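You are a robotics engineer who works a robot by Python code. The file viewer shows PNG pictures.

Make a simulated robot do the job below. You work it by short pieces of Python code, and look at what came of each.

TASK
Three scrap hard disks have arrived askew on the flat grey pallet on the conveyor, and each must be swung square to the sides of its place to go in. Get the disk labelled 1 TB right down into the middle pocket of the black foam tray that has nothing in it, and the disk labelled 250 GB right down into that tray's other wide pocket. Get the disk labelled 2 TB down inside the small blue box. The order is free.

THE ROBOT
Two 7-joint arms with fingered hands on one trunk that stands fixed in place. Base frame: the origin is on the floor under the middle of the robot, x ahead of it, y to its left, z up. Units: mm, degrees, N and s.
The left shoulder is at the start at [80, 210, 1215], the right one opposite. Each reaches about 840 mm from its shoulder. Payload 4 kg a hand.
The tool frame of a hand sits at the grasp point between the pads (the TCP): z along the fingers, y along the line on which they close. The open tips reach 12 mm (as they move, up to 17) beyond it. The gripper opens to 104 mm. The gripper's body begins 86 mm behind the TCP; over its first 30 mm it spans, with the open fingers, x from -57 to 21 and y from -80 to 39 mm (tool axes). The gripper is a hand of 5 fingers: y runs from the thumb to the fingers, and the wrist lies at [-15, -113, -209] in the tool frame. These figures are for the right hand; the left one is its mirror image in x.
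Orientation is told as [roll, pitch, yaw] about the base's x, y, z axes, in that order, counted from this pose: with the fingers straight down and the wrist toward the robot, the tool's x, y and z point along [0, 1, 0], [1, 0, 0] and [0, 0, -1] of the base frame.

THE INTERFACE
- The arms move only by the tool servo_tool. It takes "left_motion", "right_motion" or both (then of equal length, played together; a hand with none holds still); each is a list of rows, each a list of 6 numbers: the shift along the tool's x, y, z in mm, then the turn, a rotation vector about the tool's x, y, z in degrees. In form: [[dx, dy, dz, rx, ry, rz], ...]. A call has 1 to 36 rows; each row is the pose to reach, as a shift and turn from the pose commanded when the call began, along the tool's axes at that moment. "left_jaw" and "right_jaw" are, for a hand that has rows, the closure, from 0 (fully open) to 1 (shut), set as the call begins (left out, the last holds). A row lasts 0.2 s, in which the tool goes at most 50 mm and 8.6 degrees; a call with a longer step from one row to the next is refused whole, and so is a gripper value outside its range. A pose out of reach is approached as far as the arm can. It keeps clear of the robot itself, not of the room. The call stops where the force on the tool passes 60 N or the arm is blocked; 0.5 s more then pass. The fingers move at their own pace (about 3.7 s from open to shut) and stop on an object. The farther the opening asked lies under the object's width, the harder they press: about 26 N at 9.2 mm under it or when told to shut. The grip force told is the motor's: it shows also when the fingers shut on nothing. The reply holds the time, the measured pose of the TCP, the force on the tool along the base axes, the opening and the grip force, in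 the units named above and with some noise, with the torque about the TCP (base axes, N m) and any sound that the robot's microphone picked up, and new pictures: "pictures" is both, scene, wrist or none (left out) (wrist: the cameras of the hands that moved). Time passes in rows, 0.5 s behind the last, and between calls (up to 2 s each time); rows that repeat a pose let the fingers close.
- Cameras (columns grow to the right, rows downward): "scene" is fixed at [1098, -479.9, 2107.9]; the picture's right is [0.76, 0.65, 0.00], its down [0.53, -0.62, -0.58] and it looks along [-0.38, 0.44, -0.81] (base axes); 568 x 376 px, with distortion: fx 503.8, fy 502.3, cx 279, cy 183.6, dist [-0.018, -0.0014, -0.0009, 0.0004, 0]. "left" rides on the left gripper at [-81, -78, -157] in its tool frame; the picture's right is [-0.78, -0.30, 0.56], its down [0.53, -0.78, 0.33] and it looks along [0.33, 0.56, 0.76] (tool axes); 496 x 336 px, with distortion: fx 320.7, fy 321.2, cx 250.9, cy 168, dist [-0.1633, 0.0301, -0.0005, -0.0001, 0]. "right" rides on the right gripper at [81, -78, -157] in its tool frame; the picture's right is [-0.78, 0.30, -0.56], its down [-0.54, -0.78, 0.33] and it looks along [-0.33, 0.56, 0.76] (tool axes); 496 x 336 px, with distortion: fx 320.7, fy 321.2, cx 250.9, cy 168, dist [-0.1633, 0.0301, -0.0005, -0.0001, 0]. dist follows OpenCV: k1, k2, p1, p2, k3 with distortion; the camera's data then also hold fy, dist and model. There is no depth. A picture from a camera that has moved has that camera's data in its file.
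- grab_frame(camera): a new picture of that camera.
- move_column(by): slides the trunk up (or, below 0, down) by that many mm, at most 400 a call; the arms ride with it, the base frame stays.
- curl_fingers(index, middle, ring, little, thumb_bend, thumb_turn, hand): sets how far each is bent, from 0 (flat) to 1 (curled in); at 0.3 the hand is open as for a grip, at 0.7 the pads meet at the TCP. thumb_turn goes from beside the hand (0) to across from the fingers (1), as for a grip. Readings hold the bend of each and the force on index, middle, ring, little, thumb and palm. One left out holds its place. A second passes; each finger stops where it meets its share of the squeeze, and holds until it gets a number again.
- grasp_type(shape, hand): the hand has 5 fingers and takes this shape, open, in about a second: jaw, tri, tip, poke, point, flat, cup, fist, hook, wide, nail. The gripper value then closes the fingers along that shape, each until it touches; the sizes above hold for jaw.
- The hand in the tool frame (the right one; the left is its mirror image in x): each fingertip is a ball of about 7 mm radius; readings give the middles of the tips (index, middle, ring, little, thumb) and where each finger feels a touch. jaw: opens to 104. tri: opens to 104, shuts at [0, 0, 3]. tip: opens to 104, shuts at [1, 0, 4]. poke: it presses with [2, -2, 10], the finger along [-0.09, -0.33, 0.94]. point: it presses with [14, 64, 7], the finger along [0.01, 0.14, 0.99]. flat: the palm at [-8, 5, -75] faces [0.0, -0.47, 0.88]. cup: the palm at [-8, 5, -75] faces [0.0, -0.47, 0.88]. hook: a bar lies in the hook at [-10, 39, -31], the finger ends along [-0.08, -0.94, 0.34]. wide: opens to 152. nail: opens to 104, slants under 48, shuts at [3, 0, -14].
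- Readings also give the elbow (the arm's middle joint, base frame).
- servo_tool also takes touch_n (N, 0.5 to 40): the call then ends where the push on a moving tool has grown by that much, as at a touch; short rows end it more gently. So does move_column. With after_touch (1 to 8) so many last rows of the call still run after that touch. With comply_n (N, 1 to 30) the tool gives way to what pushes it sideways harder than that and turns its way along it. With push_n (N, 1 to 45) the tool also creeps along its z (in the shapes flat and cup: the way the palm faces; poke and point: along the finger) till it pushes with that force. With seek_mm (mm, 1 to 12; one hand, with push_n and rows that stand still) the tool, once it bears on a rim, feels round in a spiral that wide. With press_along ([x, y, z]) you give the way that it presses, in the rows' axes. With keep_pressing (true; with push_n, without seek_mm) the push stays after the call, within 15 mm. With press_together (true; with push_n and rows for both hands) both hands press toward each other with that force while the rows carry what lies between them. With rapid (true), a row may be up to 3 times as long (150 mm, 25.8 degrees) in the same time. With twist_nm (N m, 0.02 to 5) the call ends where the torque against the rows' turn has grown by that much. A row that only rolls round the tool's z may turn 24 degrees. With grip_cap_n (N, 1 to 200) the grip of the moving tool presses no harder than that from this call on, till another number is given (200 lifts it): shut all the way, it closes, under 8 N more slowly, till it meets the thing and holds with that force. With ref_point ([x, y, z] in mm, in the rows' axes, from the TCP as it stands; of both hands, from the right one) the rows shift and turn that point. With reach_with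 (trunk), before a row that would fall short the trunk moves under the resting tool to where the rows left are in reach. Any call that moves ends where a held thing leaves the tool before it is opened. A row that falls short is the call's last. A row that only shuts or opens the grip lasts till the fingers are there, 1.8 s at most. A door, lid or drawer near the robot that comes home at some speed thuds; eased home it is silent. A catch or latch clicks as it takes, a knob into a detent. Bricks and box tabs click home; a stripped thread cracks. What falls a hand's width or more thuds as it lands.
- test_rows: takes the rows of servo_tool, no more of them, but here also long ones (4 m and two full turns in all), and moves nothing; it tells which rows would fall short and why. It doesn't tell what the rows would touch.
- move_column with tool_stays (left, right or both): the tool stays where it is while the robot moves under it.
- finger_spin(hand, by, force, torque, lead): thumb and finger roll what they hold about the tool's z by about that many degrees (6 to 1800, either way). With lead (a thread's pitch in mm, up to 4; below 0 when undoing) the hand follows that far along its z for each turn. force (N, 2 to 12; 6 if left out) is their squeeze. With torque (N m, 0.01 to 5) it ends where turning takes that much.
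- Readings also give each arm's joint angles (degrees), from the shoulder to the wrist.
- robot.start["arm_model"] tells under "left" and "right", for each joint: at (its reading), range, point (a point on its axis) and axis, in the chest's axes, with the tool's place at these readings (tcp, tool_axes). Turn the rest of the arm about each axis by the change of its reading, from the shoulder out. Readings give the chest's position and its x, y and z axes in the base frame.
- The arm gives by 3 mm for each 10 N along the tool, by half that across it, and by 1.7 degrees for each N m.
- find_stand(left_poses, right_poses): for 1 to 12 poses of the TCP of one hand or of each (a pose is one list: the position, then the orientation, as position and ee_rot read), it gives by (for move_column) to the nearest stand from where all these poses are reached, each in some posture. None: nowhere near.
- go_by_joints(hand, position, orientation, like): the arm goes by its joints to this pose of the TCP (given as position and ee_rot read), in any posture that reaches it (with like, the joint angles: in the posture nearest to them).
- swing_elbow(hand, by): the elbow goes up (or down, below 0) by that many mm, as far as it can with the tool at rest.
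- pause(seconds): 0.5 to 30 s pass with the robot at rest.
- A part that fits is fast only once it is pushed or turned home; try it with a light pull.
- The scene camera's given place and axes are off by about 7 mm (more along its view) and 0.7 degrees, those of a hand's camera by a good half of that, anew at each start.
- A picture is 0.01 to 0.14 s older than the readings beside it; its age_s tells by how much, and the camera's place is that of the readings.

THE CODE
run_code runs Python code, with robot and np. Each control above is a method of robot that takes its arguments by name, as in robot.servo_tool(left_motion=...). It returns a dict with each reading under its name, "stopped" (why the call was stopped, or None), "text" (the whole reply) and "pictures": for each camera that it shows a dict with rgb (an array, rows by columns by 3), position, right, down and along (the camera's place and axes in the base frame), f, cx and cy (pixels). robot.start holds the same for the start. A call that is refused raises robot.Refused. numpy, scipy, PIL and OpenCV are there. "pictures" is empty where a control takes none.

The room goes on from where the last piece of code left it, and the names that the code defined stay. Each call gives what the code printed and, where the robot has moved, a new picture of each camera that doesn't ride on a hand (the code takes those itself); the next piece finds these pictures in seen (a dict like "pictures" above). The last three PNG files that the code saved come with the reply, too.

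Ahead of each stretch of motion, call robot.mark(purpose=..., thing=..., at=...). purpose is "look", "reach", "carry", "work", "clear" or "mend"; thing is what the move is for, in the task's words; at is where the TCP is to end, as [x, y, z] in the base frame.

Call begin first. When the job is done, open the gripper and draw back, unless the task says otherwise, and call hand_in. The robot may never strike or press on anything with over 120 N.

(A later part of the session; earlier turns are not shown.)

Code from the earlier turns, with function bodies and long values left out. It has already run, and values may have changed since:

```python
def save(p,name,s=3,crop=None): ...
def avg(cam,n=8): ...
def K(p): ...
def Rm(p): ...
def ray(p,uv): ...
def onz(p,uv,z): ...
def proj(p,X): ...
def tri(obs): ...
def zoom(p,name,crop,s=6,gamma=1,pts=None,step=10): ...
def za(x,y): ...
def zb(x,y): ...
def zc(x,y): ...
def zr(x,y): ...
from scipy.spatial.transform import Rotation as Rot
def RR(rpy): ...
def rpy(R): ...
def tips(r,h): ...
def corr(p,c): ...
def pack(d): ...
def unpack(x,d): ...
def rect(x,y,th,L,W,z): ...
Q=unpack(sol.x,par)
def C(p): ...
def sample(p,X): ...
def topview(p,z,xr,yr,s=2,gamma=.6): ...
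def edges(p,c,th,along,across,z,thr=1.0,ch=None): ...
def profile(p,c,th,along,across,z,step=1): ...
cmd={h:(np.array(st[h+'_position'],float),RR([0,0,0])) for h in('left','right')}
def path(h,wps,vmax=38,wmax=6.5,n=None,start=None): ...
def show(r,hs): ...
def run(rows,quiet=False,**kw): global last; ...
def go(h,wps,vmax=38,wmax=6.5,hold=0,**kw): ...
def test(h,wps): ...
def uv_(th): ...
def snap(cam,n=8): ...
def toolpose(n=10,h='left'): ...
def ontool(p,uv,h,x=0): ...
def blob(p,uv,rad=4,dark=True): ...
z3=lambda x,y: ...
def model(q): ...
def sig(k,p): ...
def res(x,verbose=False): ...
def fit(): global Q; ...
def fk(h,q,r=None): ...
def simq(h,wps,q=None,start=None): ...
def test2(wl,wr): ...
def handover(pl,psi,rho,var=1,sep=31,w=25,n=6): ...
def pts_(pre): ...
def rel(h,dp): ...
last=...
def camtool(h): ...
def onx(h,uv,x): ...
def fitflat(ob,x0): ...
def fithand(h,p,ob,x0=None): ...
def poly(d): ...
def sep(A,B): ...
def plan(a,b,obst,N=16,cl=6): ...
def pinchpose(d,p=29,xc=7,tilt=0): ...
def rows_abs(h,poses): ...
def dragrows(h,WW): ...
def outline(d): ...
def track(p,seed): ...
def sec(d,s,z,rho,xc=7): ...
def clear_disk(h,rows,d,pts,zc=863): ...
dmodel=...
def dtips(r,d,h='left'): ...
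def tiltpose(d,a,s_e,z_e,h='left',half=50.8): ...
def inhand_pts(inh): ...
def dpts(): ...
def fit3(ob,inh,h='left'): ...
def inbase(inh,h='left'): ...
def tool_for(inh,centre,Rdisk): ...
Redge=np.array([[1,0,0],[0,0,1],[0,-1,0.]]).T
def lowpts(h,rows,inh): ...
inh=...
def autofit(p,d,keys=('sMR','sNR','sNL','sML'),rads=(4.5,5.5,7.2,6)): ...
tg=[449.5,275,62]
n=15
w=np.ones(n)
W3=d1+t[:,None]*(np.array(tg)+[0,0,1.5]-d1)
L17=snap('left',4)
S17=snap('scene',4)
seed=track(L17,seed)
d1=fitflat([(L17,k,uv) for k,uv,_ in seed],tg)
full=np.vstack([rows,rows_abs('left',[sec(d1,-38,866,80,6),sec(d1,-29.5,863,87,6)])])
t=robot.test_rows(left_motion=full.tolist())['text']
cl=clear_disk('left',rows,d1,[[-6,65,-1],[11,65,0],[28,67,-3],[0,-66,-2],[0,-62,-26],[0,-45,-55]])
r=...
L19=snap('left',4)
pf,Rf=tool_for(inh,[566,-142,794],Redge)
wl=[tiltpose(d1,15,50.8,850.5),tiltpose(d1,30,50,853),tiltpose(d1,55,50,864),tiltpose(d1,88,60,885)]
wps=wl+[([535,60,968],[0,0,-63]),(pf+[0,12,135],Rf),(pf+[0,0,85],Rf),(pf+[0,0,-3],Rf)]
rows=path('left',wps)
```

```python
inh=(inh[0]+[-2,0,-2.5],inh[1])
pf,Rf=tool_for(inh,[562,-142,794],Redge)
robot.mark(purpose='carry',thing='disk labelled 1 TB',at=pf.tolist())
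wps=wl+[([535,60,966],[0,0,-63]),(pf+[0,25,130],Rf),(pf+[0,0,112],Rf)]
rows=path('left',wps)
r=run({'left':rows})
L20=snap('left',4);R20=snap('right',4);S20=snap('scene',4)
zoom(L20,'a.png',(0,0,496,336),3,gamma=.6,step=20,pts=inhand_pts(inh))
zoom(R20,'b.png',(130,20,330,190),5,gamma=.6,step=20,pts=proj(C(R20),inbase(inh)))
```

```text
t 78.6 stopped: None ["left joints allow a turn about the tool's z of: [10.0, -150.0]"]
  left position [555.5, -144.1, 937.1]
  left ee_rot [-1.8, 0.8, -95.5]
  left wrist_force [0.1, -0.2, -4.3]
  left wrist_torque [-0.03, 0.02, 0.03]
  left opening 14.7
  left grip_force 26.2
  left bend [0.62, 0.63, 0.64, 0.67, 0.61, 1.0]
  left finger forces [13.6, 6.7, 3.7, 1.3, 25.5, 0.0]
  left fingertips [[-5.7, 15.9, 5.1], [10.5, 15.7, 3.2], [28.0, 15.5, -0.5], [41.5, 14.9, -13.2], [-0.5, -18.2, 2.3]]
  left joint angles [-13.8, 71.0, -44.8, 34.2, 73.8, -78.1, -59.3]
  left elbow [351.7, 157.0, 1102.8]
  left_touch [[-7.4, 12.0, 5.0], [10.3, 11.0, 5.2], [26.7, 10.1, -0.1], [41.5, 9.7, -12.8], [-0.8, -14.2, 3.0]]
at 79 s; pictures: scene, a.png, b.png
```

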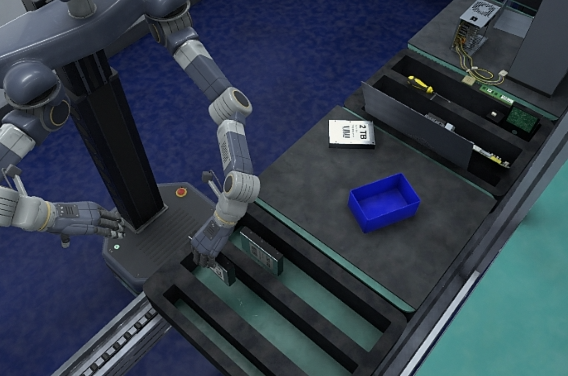

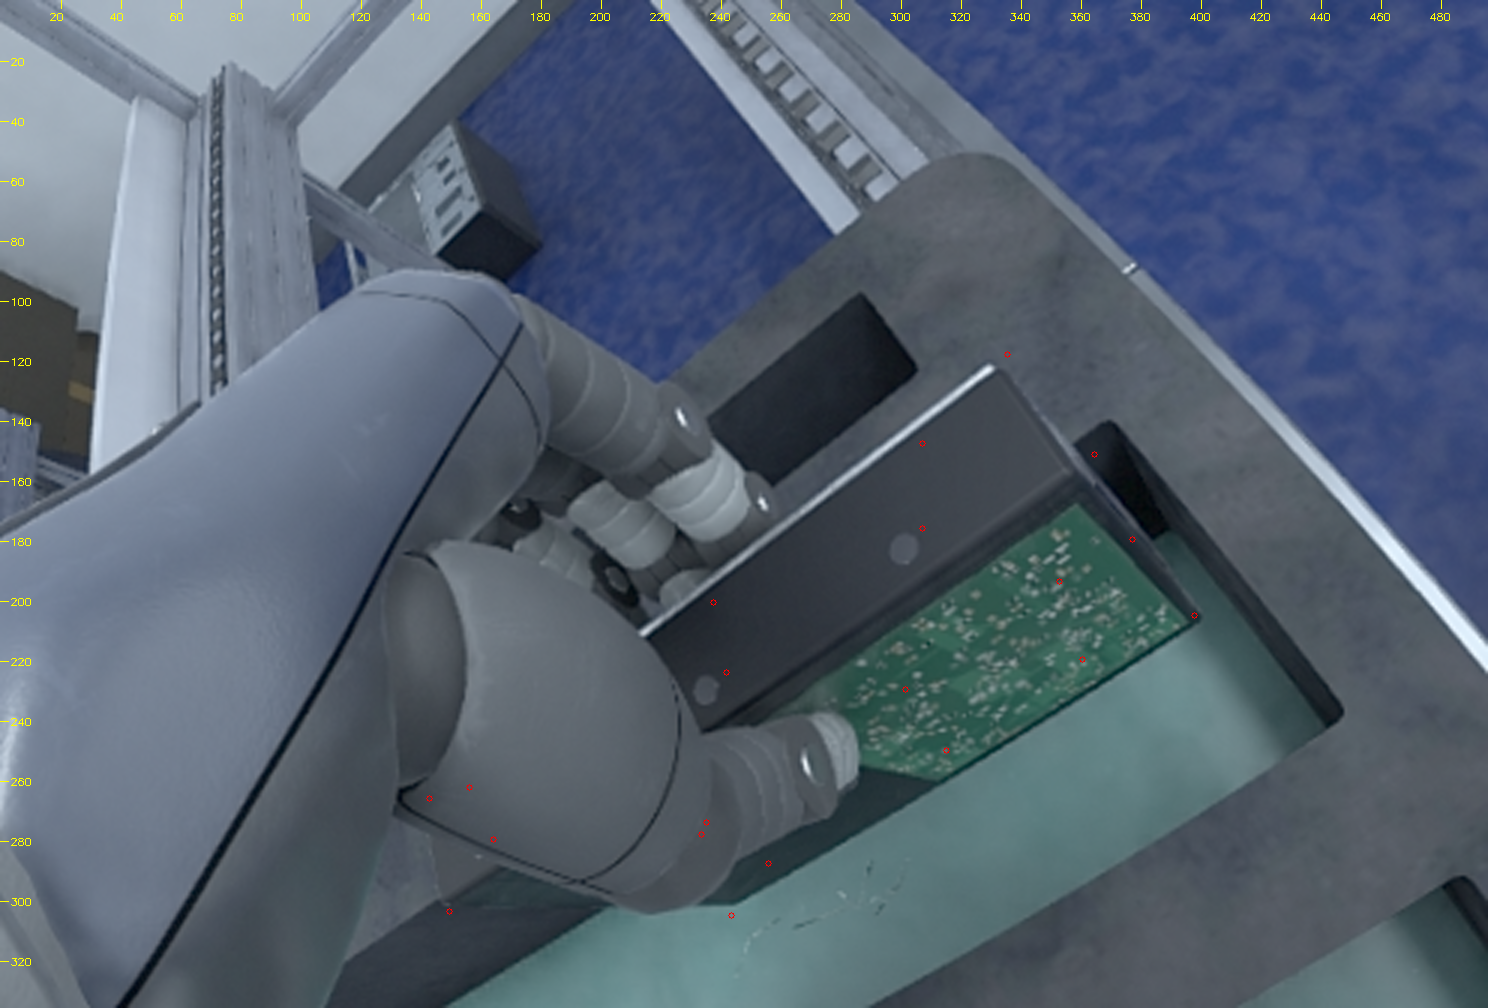

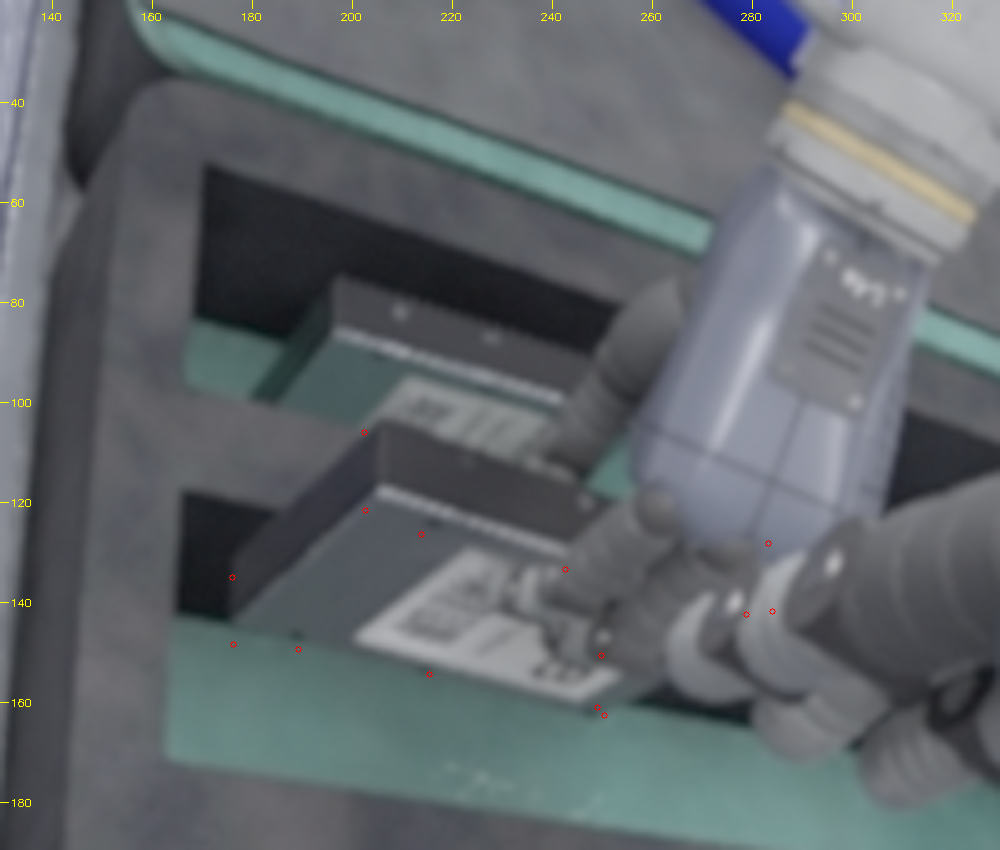

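```python
_dp=dpts
def dpts():
    o=_dp()
    for k in o:
        if k[0]=='t': o[k][2]=-19.2
    return o
inh=fit3([(None,'tNL',z3(903,549)),(None,'tML',z3(705,689)),(None,'bBR',z3(1201,620)),(None,'bTL',z3(444,904)),(None,'BL',z3(989,363)),(None,'bTR',z3(735,905))],inh)
pf,Rf=tool_for(inh,[563,-142,794],Redge);print(pf,rpy(Rf))
rows=path('left',[(pf+[0,0,80],Rf),(pf+[0,0,8],Rf)],vmax=28)
r=run({'left':rows},quiet=True);print(r['stopped'],r['left_position'],r['left_wrist_force'])
if not r['stopped'] and r['left_wrist_force'][2]<-2.5:
    r=go('left',[rel('left',[0,0,-14])],vmax=3.5,touch_n=4.5)
L21=snap('left',4);R21=snap('right',4)
zoom(L21,'a.png',(0,0,496,336),2,gamma=.6,step=20,pts=inhand_pts(inh))
zoom(R21,'b.png',(130,20,330,190),5,gamma=.6,step=20,pts=proj(C(R21),inbase(inh)))
```

```text
change [ 0.8  0.2 -1.   0.3 -2.8  2.2] res [-0.3  0.4  0.9 -0.   0.1 -0.2 -0.5 -0.2 -0.2 -0.1  0.1  0.1]
centre in tool [ 8.2 -1.  31.1]
axes in base
 [[ 0.998  0.046 -0.04 ]
 [-0.039 -0.014 -0.999]
 [-0.047  0.999 -0.013]]
[ 554.3024625  -142.59020896  824.9177799 ] [  0.91293721   0.23183336 -93.22563417]
None [553.8, -142.4, 831.7] [-0.7, -0.9, -5.0]
t 82.2 stopped: stopped in row 7 (left hand): the force on the tool changed by as much as was asked; the commanded pose now lies on the row's line, as far along as the tool got ["left joints allow a turn about the tool's z of: [10.0, -140.0]", "stopped in row 7 (left hand): the force on the tool changed by as much as was asked; the commanded pose now lies on the row's line, as far along as the tool got"]
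  left position [553.0, -142.0, 823.3]
  left ee_rot [1.0, 0.6, -93.3]
  left wrist_force [0.5, 0.7, -3.6]
  left wrist_torque [0.04, -0.02, 0.04]
  left opening 15.3
  left grip_force 26.0
  left bend [0.63, 0.63, 0.64, 0.67, 0.61, 1.0]
  left finger forces [15.0, 6.3, 3.8, 1.1, 26.2, 0.1]
  left fingertips [[-7.0, 16.2, 4.2], [10.5, 15.7, 3.2], [28.0, 15.5, -0.5], [42.0, 14.5, -11.7], [-1.7, -18.3, 2.4]]
  left joint angles [-15.6, 61.7, -46.6, 28.0, 73.4, -64.1, -68.0]
  left elbow [333.5, 152.2, 1061.1]
  left_touch [[-7.2, 12.8, 3.9], [9.4, 10.8, 4.1], [26.9, 10.1, -0.3], [40.4, 8.7, -11.6], [-1.1, -13.2, 2.7]]
at 82 s; pictures: scene, a.png, b.png
```

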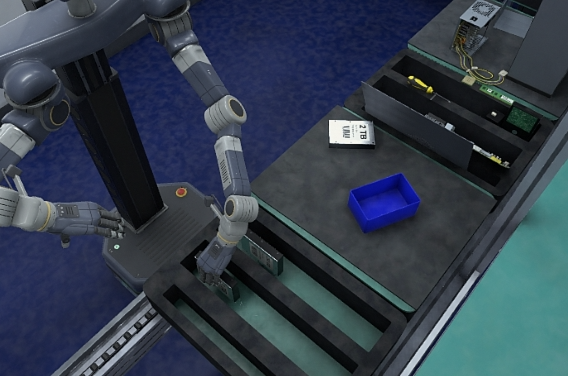

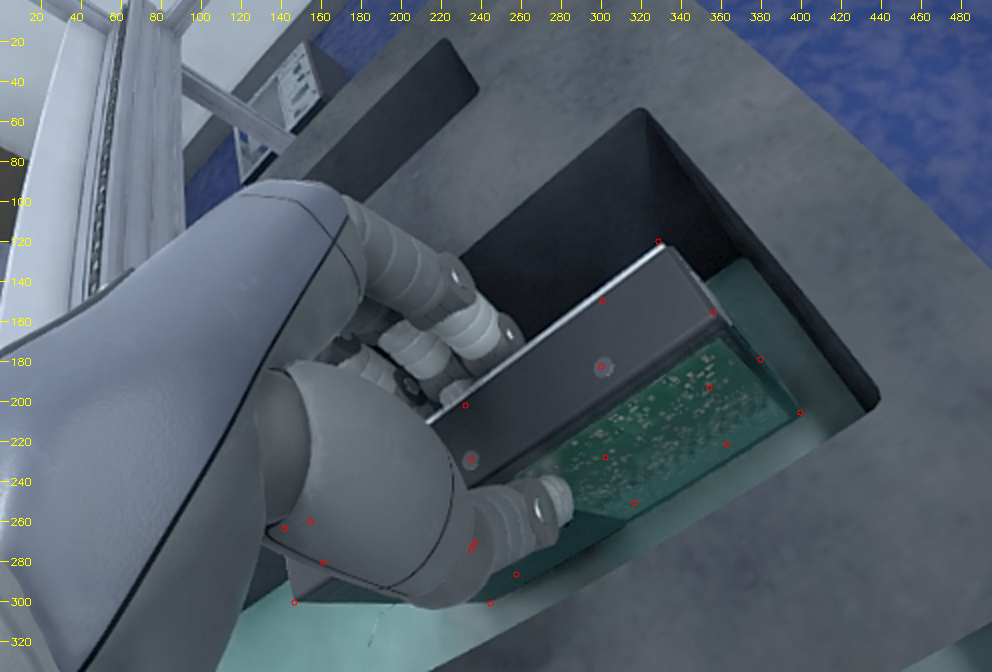

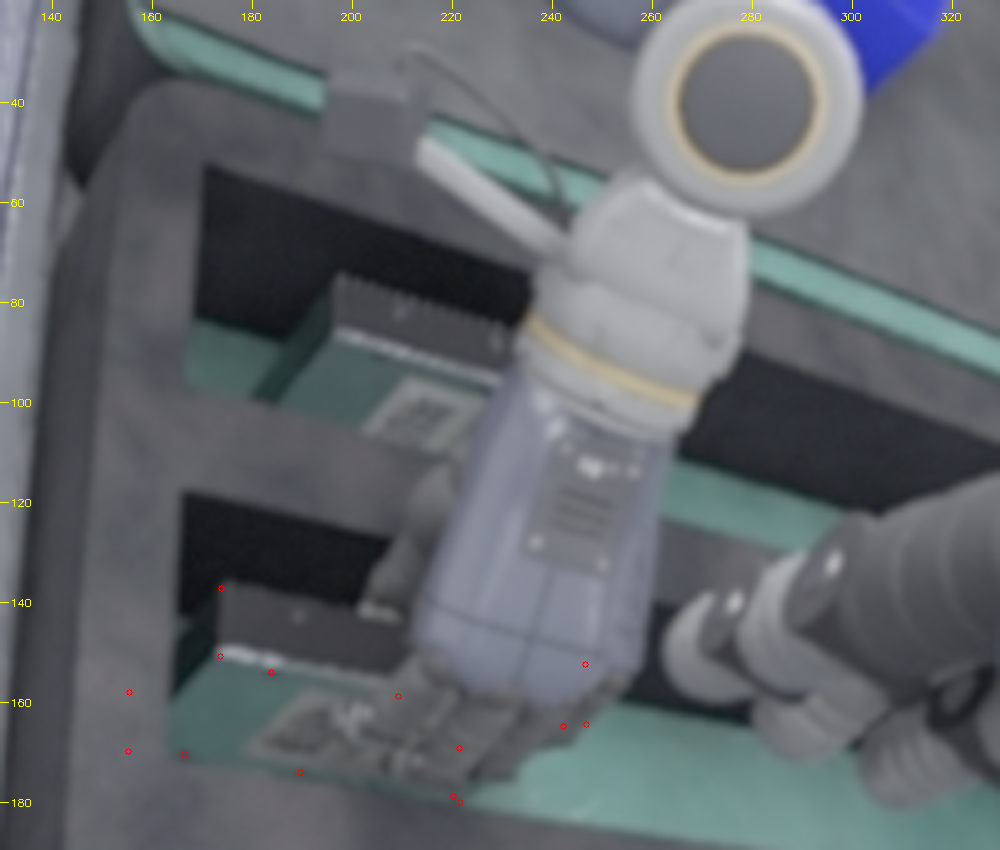

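```python
p0,R0c=cmd['left']
robot.mark(purpose='clear',thing='disk labelled 1 TB',at=(p0+[0,0,50]).tolist())
rows=rows_abs('left',[(p0+[0,0,z],R0c) for z in(-1.3,-1.3,-1.3,-1.3,-1.3,6,26,50)])
r=run({'left':rows},left_jaw=.74)
L22=snap('left',4);S22=snap('scene',8)
zoom(L22,'a.png',(0,0,496,336),2,gamma=.6,step=20)
d2=Q['d2'].copy()
for _ in range(2):
    ea=[edges(S22,d2[:2],d2[2],al,ac,875.8,12) for al in[(-60,-20),(0,40)] for ac in[(-58,-42),(42,58)]];eb=[edges(S22,d2[:2],d2[2]-90,(-30,30),ac,875.8,8) for ac in[(-80,-66),(68,80)]]
    b=lambda e:max(e,key=lambda x:abs(x[1]))[0]
    m1=(b(ea[0])+b(ea[1]))/2;m2=(b(ea[2])+b(ea[3]))/2;mu=(b(eb[0])+b(eb[1]))/2;u,v=uv_(d2[2])
    d2=d2+np.r_[(u*mu+v*(m1+(m2-m1)*2/3))[:2],np.degrees((m2-m1)/60)]
print('d2',d2)
zoom(S22,'b.png',(300,60,440,240),6,gamma=.7,pts=proj(C(S22),outline(d2)+[model(Q)['bx'+i] for i in '1234']))
from scipy.spatial import cKDTree
pan=cKDTree([[x,614+(533-614)*t,843+(1047-843)*t] for x in np.arange(533,915,4) for t in np.linspace(0,1,60)])
HS=[([15,-113,-209],55),([15,-92,-181],46),([15,-71,-153],44),([15,-52,-128],38),([-3,-20,-100],24),([35,-20,-100],24),([35,20,-80],22),([0,-45,-55],15),([0,-65,-10],10),([-81,-78,-157],24),([45,62,-25],10)]
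def panel_clear(poses): return [round(min(pan.query(p+R@np.array(c))[0]-rad for c,rad in HS)) for p,R in poses]
def poses_of(h,rows):
    p0,R0_=cmd[h];return [(p0+R0_@w[:3],R0_@Rot.from_rotvec(w[3:],degrees=True).as_matrix()) for w in rows]
u,v=uv_(d2[2])
for u0 in(-30,-38,-45):
    for tl in(0,6,10):
        Rg=RR([tl,0,d2[2]-92]);g=np.array([d2[0],d2[1],866])+u0*u;Rg=RR([0,0,d2[2]-92])@Rot.from_euler('y',tl,degrees=True).as_matrix()
        print(u0,tl,panel_clear([(g,Rg)]),(g+Rg@[15,-113,-209]).round())
bx=Q['box']
def boxpose(a,s0,z0=852.5,dep=81,xc=7):
    ca,sa=np.cos(np.radians(a)),np.sin(np.radians(a));return sec(bx[:3],s0-dep*ca+13*sa,z0+dep*sa+13*ca,90-a,xc)
pb,Rb=boxpose(60,26.7);print(pb,rpy(Rb),last['chest position'])
print(robot.find_stand(left_poses=[list(pb)+list(rpy(Rb)),list(pb+[0,0,95])+list(rpy(Rb))])['text'])
```

```text
t 84.3 stopped: None ["left joints allow a turn about the tool's z of: [20.0, -140.0]"]
  left position [552.4, -143.1, 872.9]
  left ee_rot [1.1, 0.5, -93.3]
  left wrist_force [0.1, 0.5, 0.9]
  left wrist_torque [0.0, 0.01, 0.01]
  left opening 38.0
  left grip_force 0.1
  left bend [0.55, 0.55, 0.55, 0.55, 0.55, 1.0]
  left finger forces [0.0, 0.0, 0.0, 0.0, 0.1, 0.0]
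  left fingertips [[-5.7, 27.1, 3.8], [10.8, 26.0, 3.3], [27.3, 27.3, -0.6], [42.0, 29.2, -12.6], [0.0, -28.4, 2.4]]
  left joint angles [-13.0, 63.7, -46.6, 36.0, 71.3, -69.4, -61.1]
  left elbow [338.9, 165.5, 1070.3]
d2 [559.0227744  479.86858015  37.65599168]
-30 0 [-13] [ 482.  562. 1075.]
-30 6 [2] [ 464.  549. 1075.]
-30 10 [13] [ 452.  541. 1074.]
-38 0 [-5] [ 475.  557. 1075.]
-38 6 [10] [ 457.  544. 1075.]
-38 10 [21] [ 446.  536. 1074.]
-45 0 [1] [ 470.  553. 1075.]
-45 6 [17] [ 452.  540. 1075.]
-45 10 [27] [ 440.  532. 1074.]
[790.10629824 305.10720556 929.14805771] [  0.         -30.         -26.91046234] [4.2, -1.8, 1214.7]
by: None
at 84 s; pictures: scene, a.png, b.png
```

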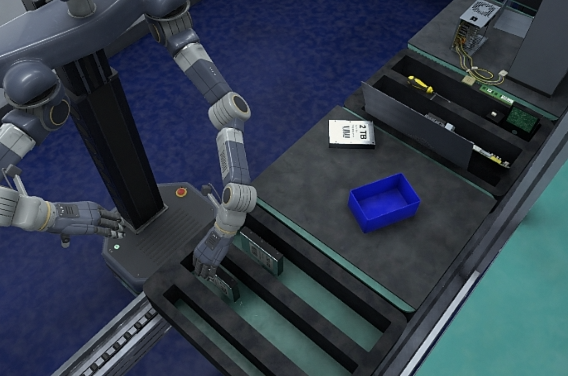

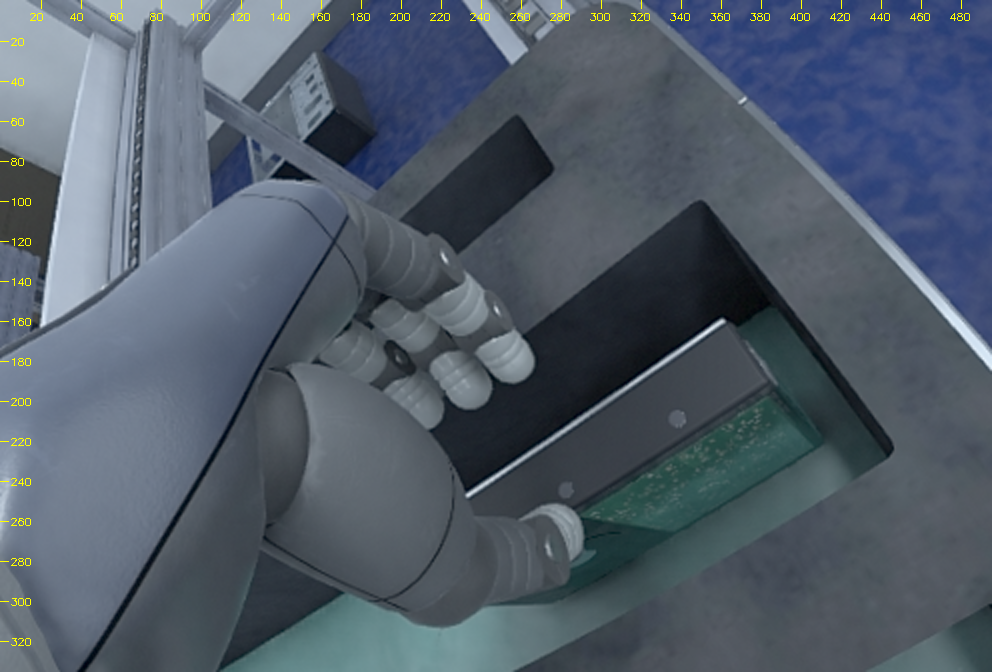

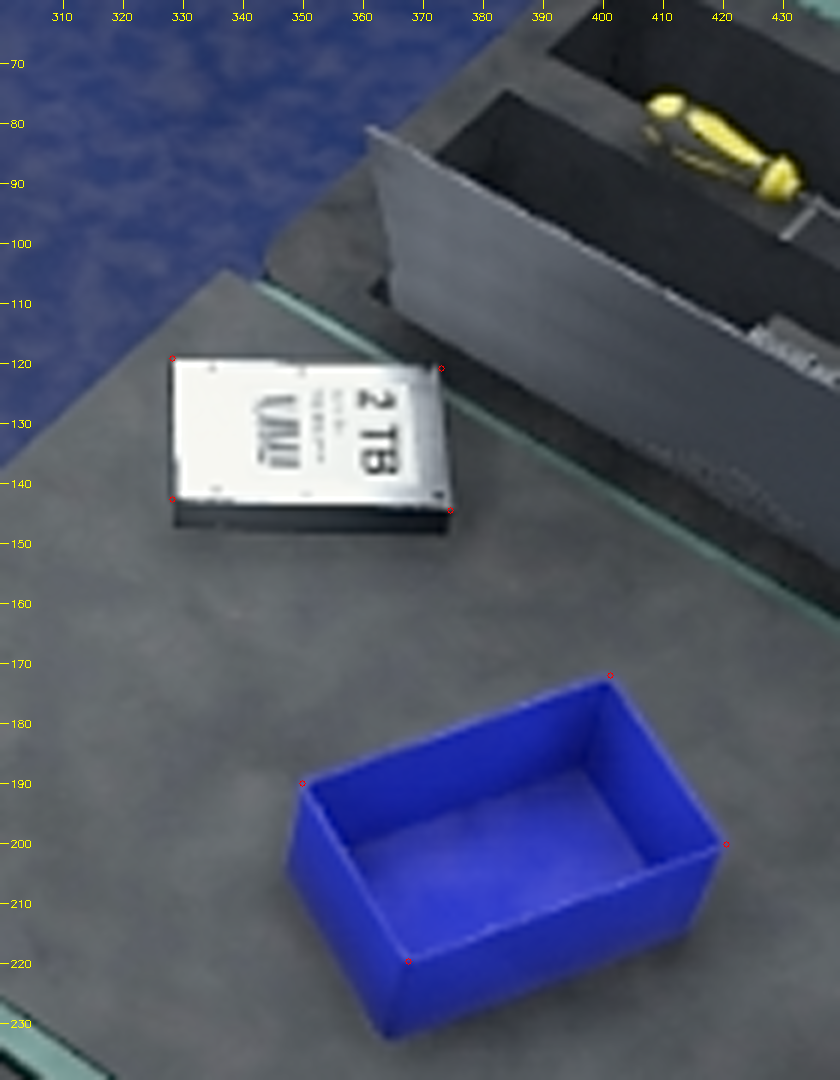

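```python
def Ry(a): return Rot.from_euler('y',a,degrees=True).as_matrix()
for al in(0,8,14,20):
    for a in(60,55):
        pb,Rb=boxpose(a,52.3-26.1*np.sin(np.radians(a))-3);Rb=Rb@Ry(al)
        w=pb+Rb@[15,-113,-209]
        print('---',al,a,w.round(),np.linalg.norm(w-[80,210,1215]).round(),robot.find_stand(left_poses=[list(pb)+list(rpy(Rb)),list(pb+[0,0,85])+list(rpy(Rb))])['text'])
        p0,R0_=cmd['left'];seq=[(np.array([500,340,950.]),RR([0,-30,-28])@Ry(al)),(pb+[0,0,85],Rb),(pb,Rb)]
        print(robot.test_rows(left_motion=rows_abs('left',seq).tolist())['text'].split('left fingertips')[0])
```

```text
--- 0 60 [ 616.  410. 1054.] 595.0 by: None
every row is in reach

--- 0 55 [ 603.  417. 1033.] 591.0 by: -100.0
every row is in reach

--- 8 60 [ 603.  384. 1054.] 574.0 by: -100.0
every row is in reach

--- 8 55 [ 589.  391. 1033.] 571.0 by: -100.0
every row is in reach

--- 14 60 [ 595.  364. 1051.] 561.0 by: -100.0
every row is in reach

--- 14 55 [ 581.  371. 1031.] 558.0 by: -100.0
every row is in reach

--- 20 60 [ 587.  344. 1047.] 551.0 by: -100.0
every row is in reach

--- 20 55 [ 574.  351. 1027.] 547.0 by: -100.0
every row is in reach
at 84 s; pictures: scene
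```

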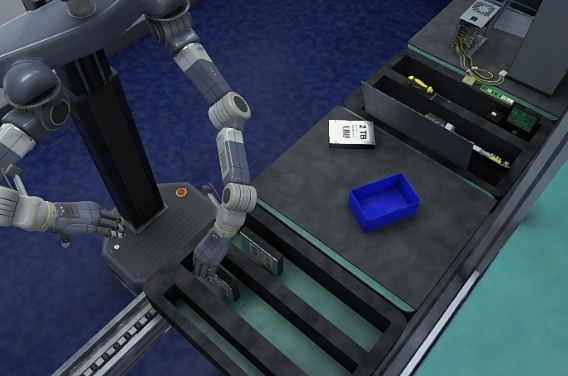

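```python
u,v=uv_(d2[2]);g=np.array([d2[0],d2[1],865.5])-43*u;Rg=RR([0,0,d2[2]-91])@Ry(10)
rows=path('left',[([548,-110,903],[1,0,-91]),([520,330,912],Rg),(g+[-1,-12,38],Rg),(g+[0,0,20],Rg),(g,Rg)],vmax=42)
pc=panel_clear(poses_of('left',rows));cl=clear_disk('left',rows,d2,[[-6,66,-1],[11,66,0],[28,68,-3],[0,-67,-2]])
t=robot.test_rows(left_motion=rows.tolist())['text'];print(len(rows),pc,cl,t)
if t.startswith('every') and min(pc)>15 and cl.min()>2:
    robot.mark(purpose='reach',thing='disk labelled 2 TB',at=g.tolist())
    r=run({'left':rows[:-1]},left_jaw=.2,quiet=True) if False else None
    n=len(rows)
    # slow the last part so the lagging arm comes straight down beside the disk
    ps=poses_of('left',rows);k=next(i for i,(p,_) in enumerate(ps) if np.linalg.norm(p-g)<75)
    tail=[(g+o,Rg) for o in([-1,-22,40],[0,-5,35],[0,0,26],[0,0,13],[0,0,4],[0,0,0])]
    rows=rows_abs('left',ps[:k+(np.linalg.norm(ps[k][0]-g)>58)]+tail);print(np.linalg.norm(np.diff(rows[:,:3],axis=0),axis=1).round())
    r=run({'left':rows},left_jaw=.2,quiet=True);print(r['stopped'],r['left_position'],r['left_opening'],r['left_wrist_force']);dtips(r,d2)
    if not r['stopped'] and np.linalg.norm(r['left_wrist_force'])<3:
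        r=run({'left':np.zeros((1,6))},left_jaw=.47)
    L23=snap('left',4);S23=snap('scene',4)
    zoom(L23,'a.png',(0,0,496,336),3,gamma=.6,step=20,pts=proj(C(L23),dmodel(d2)))
    zoom(S23,'b.png',(270,20,440,180),6,gamma=.7,pts=proj(C(S23),outline(d2)+[[534.3,534.5,1045]]))
```

```text
18 [502, 481, 442, 404, 367, 332, 300, 269, 239, 210, 182, 154, 125, 94, 60, 31, 24, 27] [454. 432. 393. 354. 316. 279. 242. 206. 171. 138. 106.  78.  57.  39.  27.  22.   7.   7.] every row is in reach
left fingertips at the last pose, as now bent (base frame): [[538.0, 428.0, 857.0], [551.0, 438.0, 860.0], [563.0, 447.0, 867.0], [576.0, 454.0, 882.0], [510.0, 476.0, 859.0]]
[29. 40. 40. 40. 40. 40. 40. 40. 40. 40. 40. 40. 40. 40. 30. 18. 10. 13.  9.  4.]
None [525.7, 452.0, 862.1] 121.3 [0.0, -0.4, -0.9]
u,v,z,x
[[-50.9 -68.3 862.  560.4]
 [-34.1 -70.7 865.3 575.2]
 [-19.3 -70.7 871.8 586.9]
 [ -7.1 -68.  894.2 595. ]
 [-43.1  67.1 865.7 483.9]]
t 90.9 stopped: None ["left joints allow a turn about the tool's z of: [90.0, -250.0]"]
  left position [524.5, 453.5, 862.6]
  left ee_rot [9.8, -0.1, -53.4]
  left wrist_force [-2.7, 1.8, 3.2]
  left wrist_torque [0.01, 0.03, -0.07]
  left opening 98.2
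  left grip_force 26.6
  left bend [0.3, 0.33, 0.34, 0.35, 0.34, 0.97]
  left finger forces [17.8, 5.6, 4.1, 0.1, 31.5, 0.1]
  left fingertips [[-6.2, 59.0, 2.2], [10.9, 55.2, 4.3], [28.3, 55.0, -0.2], [42.7, 52.0, -17.7], [0.3, -58.8, 1.5]]
  left joint angles [60.5, 48.8, -38.4, 59.0, 63.6, -84.6, -83.2]
  left elbow [174.6, 402.7, 1003.1]
  left_mean force [-0.99, 1.15, 1.7]
  left_touch [[-7.4, 51.0, -12.9], [11.1, 50.0, 3.7], [26.8, 49.4, 0.9], None, [-0.6, -51.1, -13.1]]
at 91 s; pictures: scene, a.png, b.png
```

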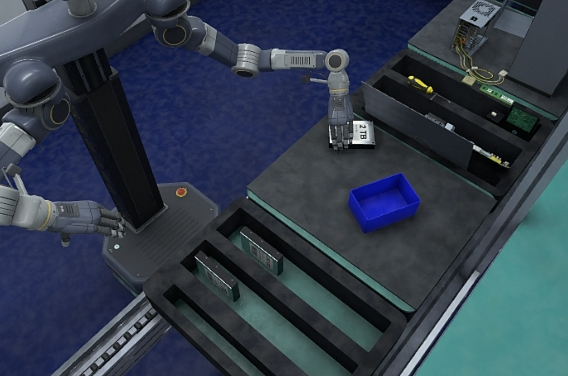

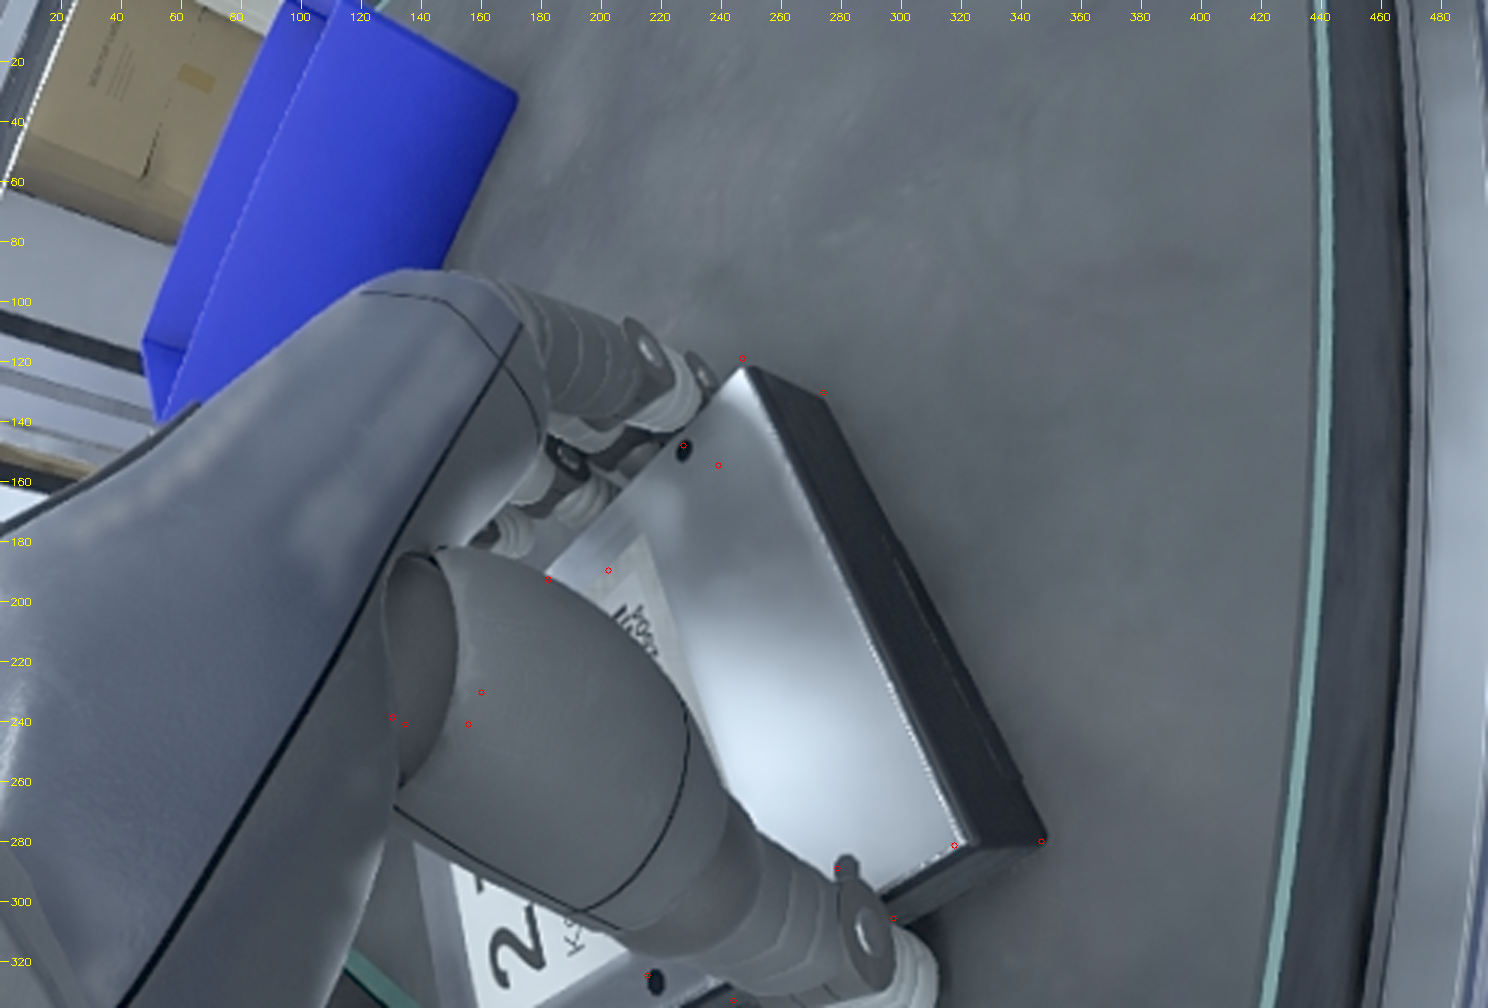

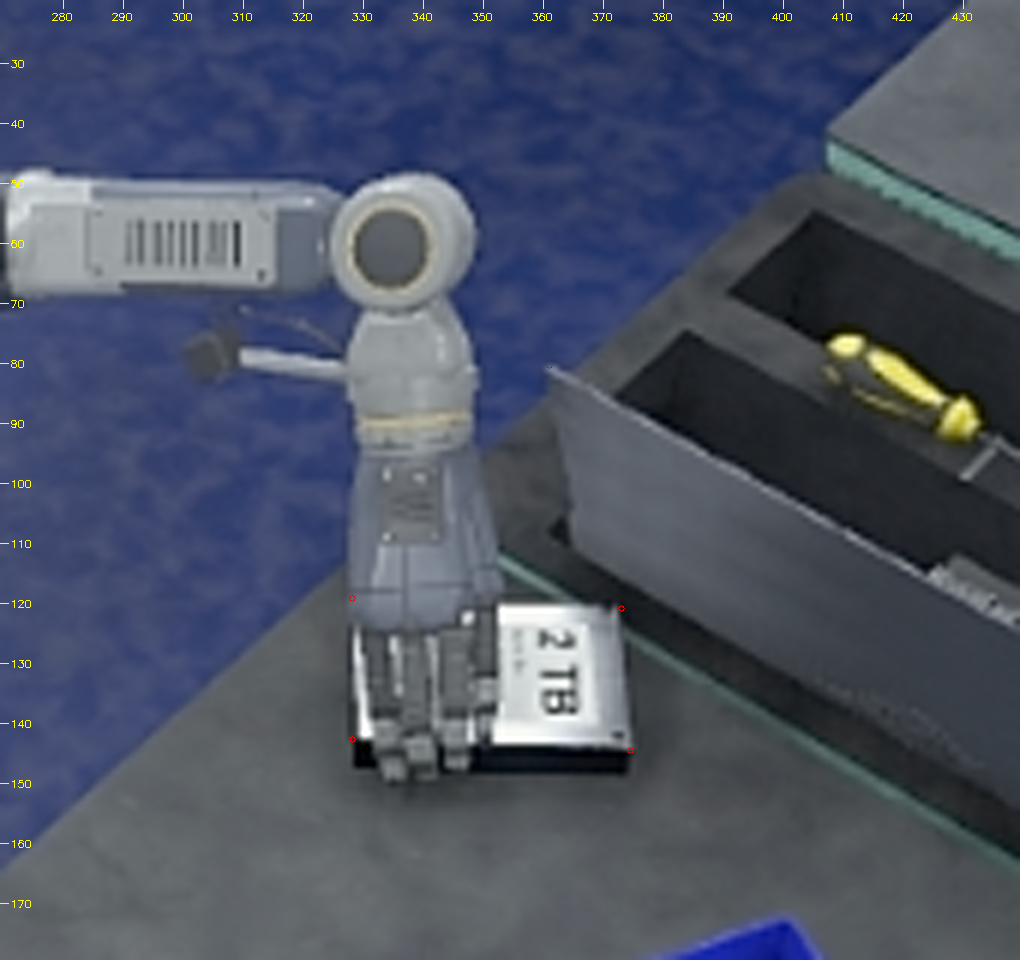

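```python
ob23=[('sNR',blob(L23,z3(683,450),4.5)),('sML',blob(L23,z3(656,982),5.2)),('BR',z3(743,365)),('BL',z3(966,841)),('bBL',z3(1049,837))]
d2=fitflat([(L23,k,uv) for k,uv in ob23],d2)
tg=[449.5,350,58]
n=13;w=np.ones(n);w[[0,-1]]=.3;w[[1,-2]]=.7;t=np.r_[0,np.cumsum(w)/w.sum()]
W3=d2+t[:,None]*(np.array(tg)-d2)
robot.mark(purpose='work',thing='disk labelled 2 TB',at=[427,314,864])
rows=dragrows('left',W3);rows[:,:3]+=np.outer(t[1:],cmd['left'][1].T@[0,0,.7]);print(panel_clear(poses_of('left',rows)))
r=run({'left':rows})
L24=snap('left',4);S24=snap('scene',4)
print('edge',[(-a,b) for a,b in edges(L24,(0,0),90,(150,230),(-445,-425),850.,4)])
zoom(L24,'a.png',(0,0,496,336),3,gamma=.6,step=20,pts=proj(C(L24),dmodel(tg)))
zoom(S24,'b.png',(240,60,390,220),6,gamma=.7,pts=proj(C(S24),outline(tg)))
```

```text
flat fit [557.24 481.16  39.07] rms 0.56
[32, 43, 59, 76, 93, 109, 126, 144, 161, 178, 195, 207, 212]
t 93.9 stopped: None ["left joints allow a turn about the tool's z of: [180.0, -120.0]"]
  left position [429.2, 314.6, 863.3]
  left ee_rot [9.9, -0.2, -34.6]
  left wrist_force [2.2, 3.0, 0.2]
  left wrist_torque [-0.08, -0.02, 0.0]
  left opening 98.5
  left grip_force 26.3
  left bend [0.31, 0.33, 0.34, 0.35, 0.34, 0.98]
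  left finger forces [18.5, 6.5, 4.5, 0.0, 29.3, 0.1]
  left fingertips [[-6.4, 59.5, 2.7], [10.6, 55.8, 5.5], [28.3, 55.0, -0.2], [42.7, 52.0, -17.7], [0.9, -59.4, 1.5]]
  left joint angles [73.8, 12.9, -47.2, 108.4, 36.3, -87.5, -54.7]
  left elbow [81.3, 266.2, 917.6]
  left_touch [[-6.9, 51.0, -13.0], [10.8, 49.7, 5.0], [27.0, 49.2, 0.4], None, [-1.3, -50.8, -12.5]]
edge [(437.0, -14.8), (432.2, 33.0), (426.0, -42.3)]
at 94 s; pictures: scene, a.png, b.png
```

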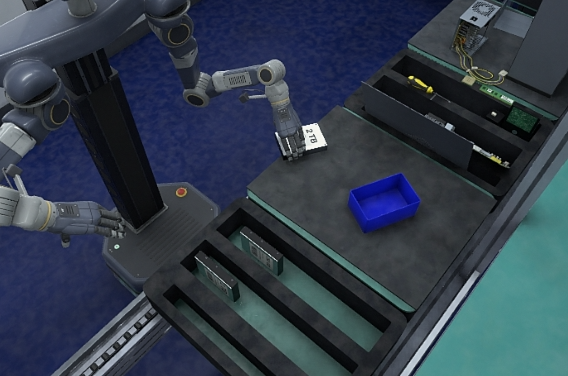

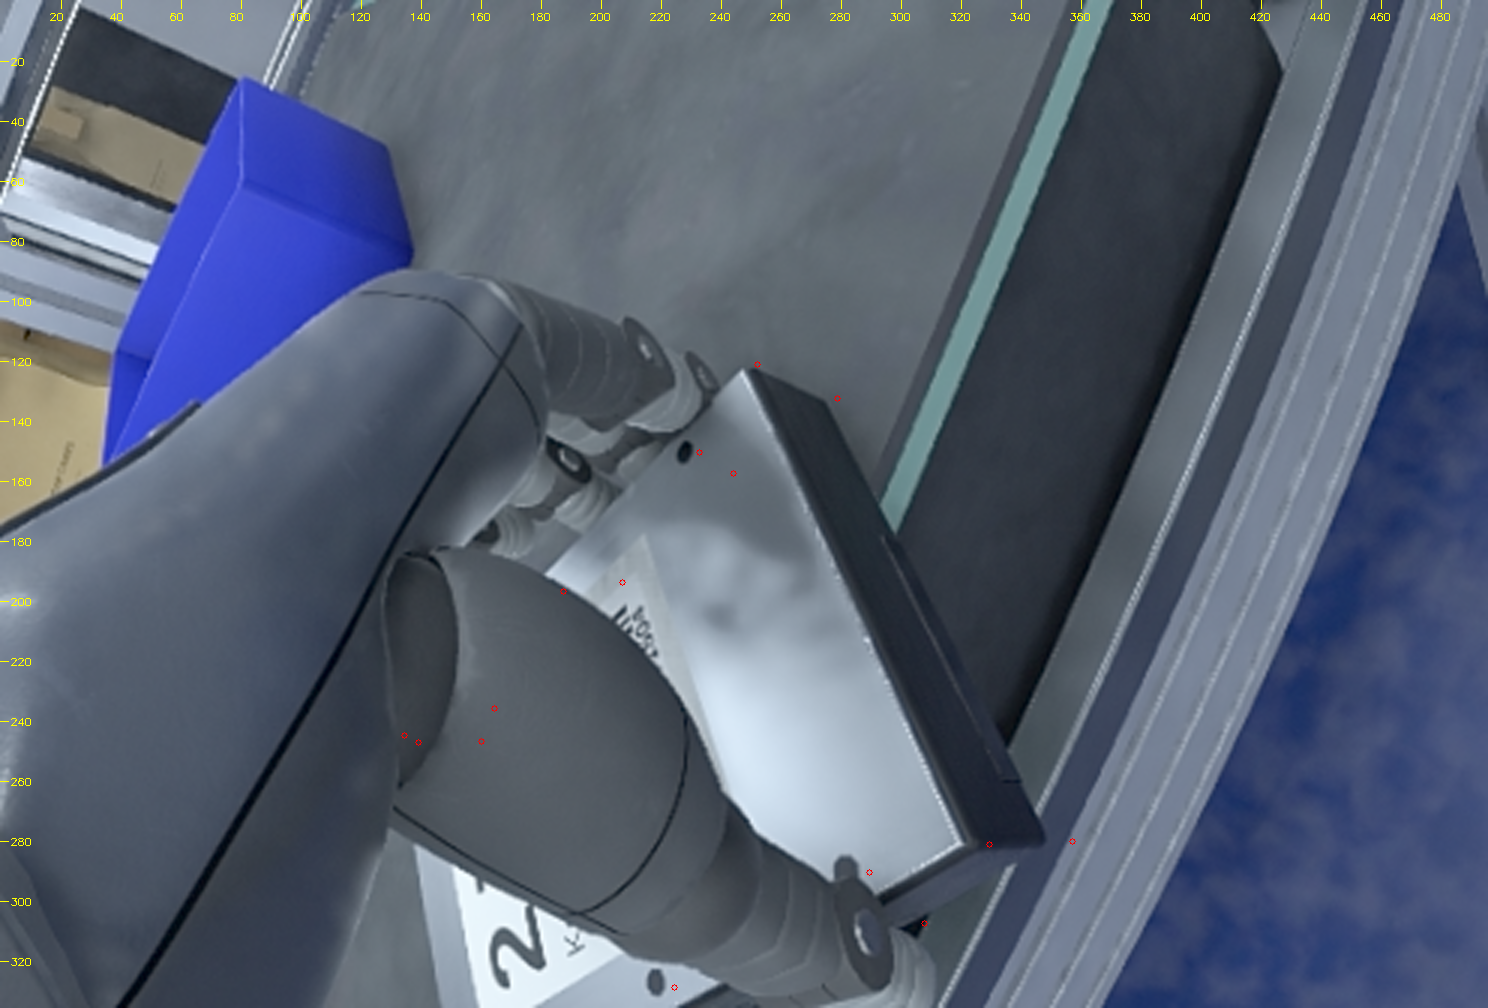

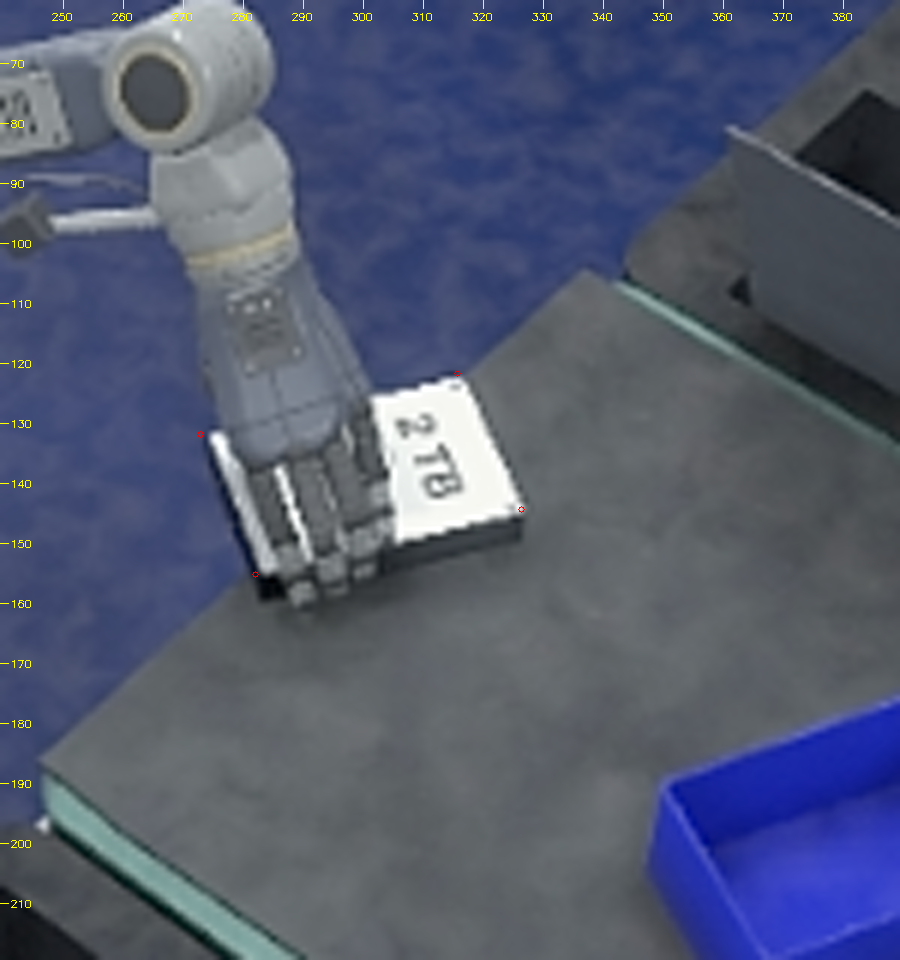

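```python
ob24=[('sNR',blob(L24,z3(684,452),4.5)),('sML',blob(L24,z3(656,981),5.2)),('BR',z3(745,368)),('BL',z3(964,843)),('bBL',z3(1046,840))]
d2=fitflat([(L24,k,uv) for k,uv in ob24],tg)
def sec2(d,s,z,rho,xc,al): p,R=sec(d,s,z,rho,xc);return p,R@Ry(al)
fin=[sec2(d2,-38,866,79,8,6),sec2(d2,-30.5,863,88,8,6)]
robot.mark(purpose='reach',thing='disk labelled 2 TB',at=fin[1][0].tolist())
wps=[sec2(d2,-11,889,25,32,9),sec2(d2,-38,882,58,15,7)]
rows=np.vstack([np.zeros((4,6)),path('left',wps)])
t=robot.test_rows(left_motion=np.vstack([rows,rows_abs('left',fin)]).tolist())['text'];print(t)
cl=clear_disk('left',rows,d2,[[-6,65,-1],[11,65,0],[28,67,-3],[0,-66,-2],[0,-62,-26],[0,-45,-55]]);print(cl)
if t.startswith('every') and cl.min()>1 and d2[0]>447:
    r=run({'left':rows},left_jaw=.23,quiet=True);print(r['stopped'],r['left_opening'],r['left_wrist_force'])
    S25=snap('scene',4);zoom(S25,'b.png',(240,60,390,220),5,gamma=.7,pts=proj(C(S25),outline(d2)))
    if not r['stopped']:
        r=run({'left':path('left',fin,n=8)},left_jaw=.72,quiet=True)
        print(r['stopped'],r['left_opening'],r['left_wrist_force']);dtips(r,d2)
        if not r['stopped'] and np.linalg.norm(r['left_wrist_force'])<3:
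            r=run({'left':np.zeros((1,6))},left_jaw=1);dtips(r,d2)
    L26=snap('left',4);zoom(L26,'a.png',(0,0,496,336),2,gamma=.6,step=20)
```

```text
flat fit [453.67 351.42  57.49] rms 0.51
every row is in reach
left fingertips at the last pose, as now bent (base frame): [[426.0, 353.0, 919.0], [436.0, 367.0, 915.0], [439.0, 384.0, 914.0], [430.0, 406.0, 914.0], [425.0, 361.0, 801.0]]
[ 5.  5.  5.  5.  4.  4. 12. 13. 13. 13. 14. 16. 19. 23. 25.]
None 117.1 [0.7, -0.2, 0.4]
None 41.5 [-0.5, 0.0, -0.7]
u,v,z,x
[[-13.1  23.2 888.5 427.1]
 [  3.7  25.  889.  434.6]
 [ 19.8  31.1 890.  438.1]
 [ 32.3  44.3 892.6 433.7]
 [ -7.5  27.3 832.6 426.6]]
t 102.3 stopped: None ["left joints allow a turn about the tool's z of: [50.0, -280.0]"]
  left position [425.1, 360.4, 861.6]
  left ee_rot [9.8, -87.9, -36.0]
  left wrist_force [0.5, 0.3, 2.6]
  left wrist_torque [0.19, -0.07, -0.02]
  left opening 19.4
  left grip_force 25.8
  left bend [0.61, 0.61, 0.61, 0.63, 0.63, 1.0]
  left finger forces [13.0, 7.0, 3.8, 2.9, 24.5, 0.1]
  left fingertips [[-6.9, 18.2, 3.9], [10.8, 18.4, 4.3], [26.7, 18.8, 0.3], [42.6, 17.9, -12.4], [-0.2, -16.0, 3.3]]
  left joint angles [75.1, 14.7, -27.8, 39.5, 132.6, -103.3, -126.7]
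  left elbow [87.7, 270.1, 922.8]
  left_mean force [-0.12, -0.07, 1.65]
  left_touch [[-7.2, 15.4, 4.0], [10.9, 15.3, 4.4], [26.5, 14.0, -0.2], [43.5, 14.0, -12.1], [-0.2, -10.4, 3.3]]
u,v,z,x
[[-14.2  23.6 879.6 426.1]
 [  3.4  25.2 879.9 434.3]
 [ 18.8  30.9 880.5 437.7]
 [ 33.2  45.3 880.2 433.3]
 [ -7.6  26.2 845.5 427.5]]
at 102 s; pictures: scene, b.png, a.png
```

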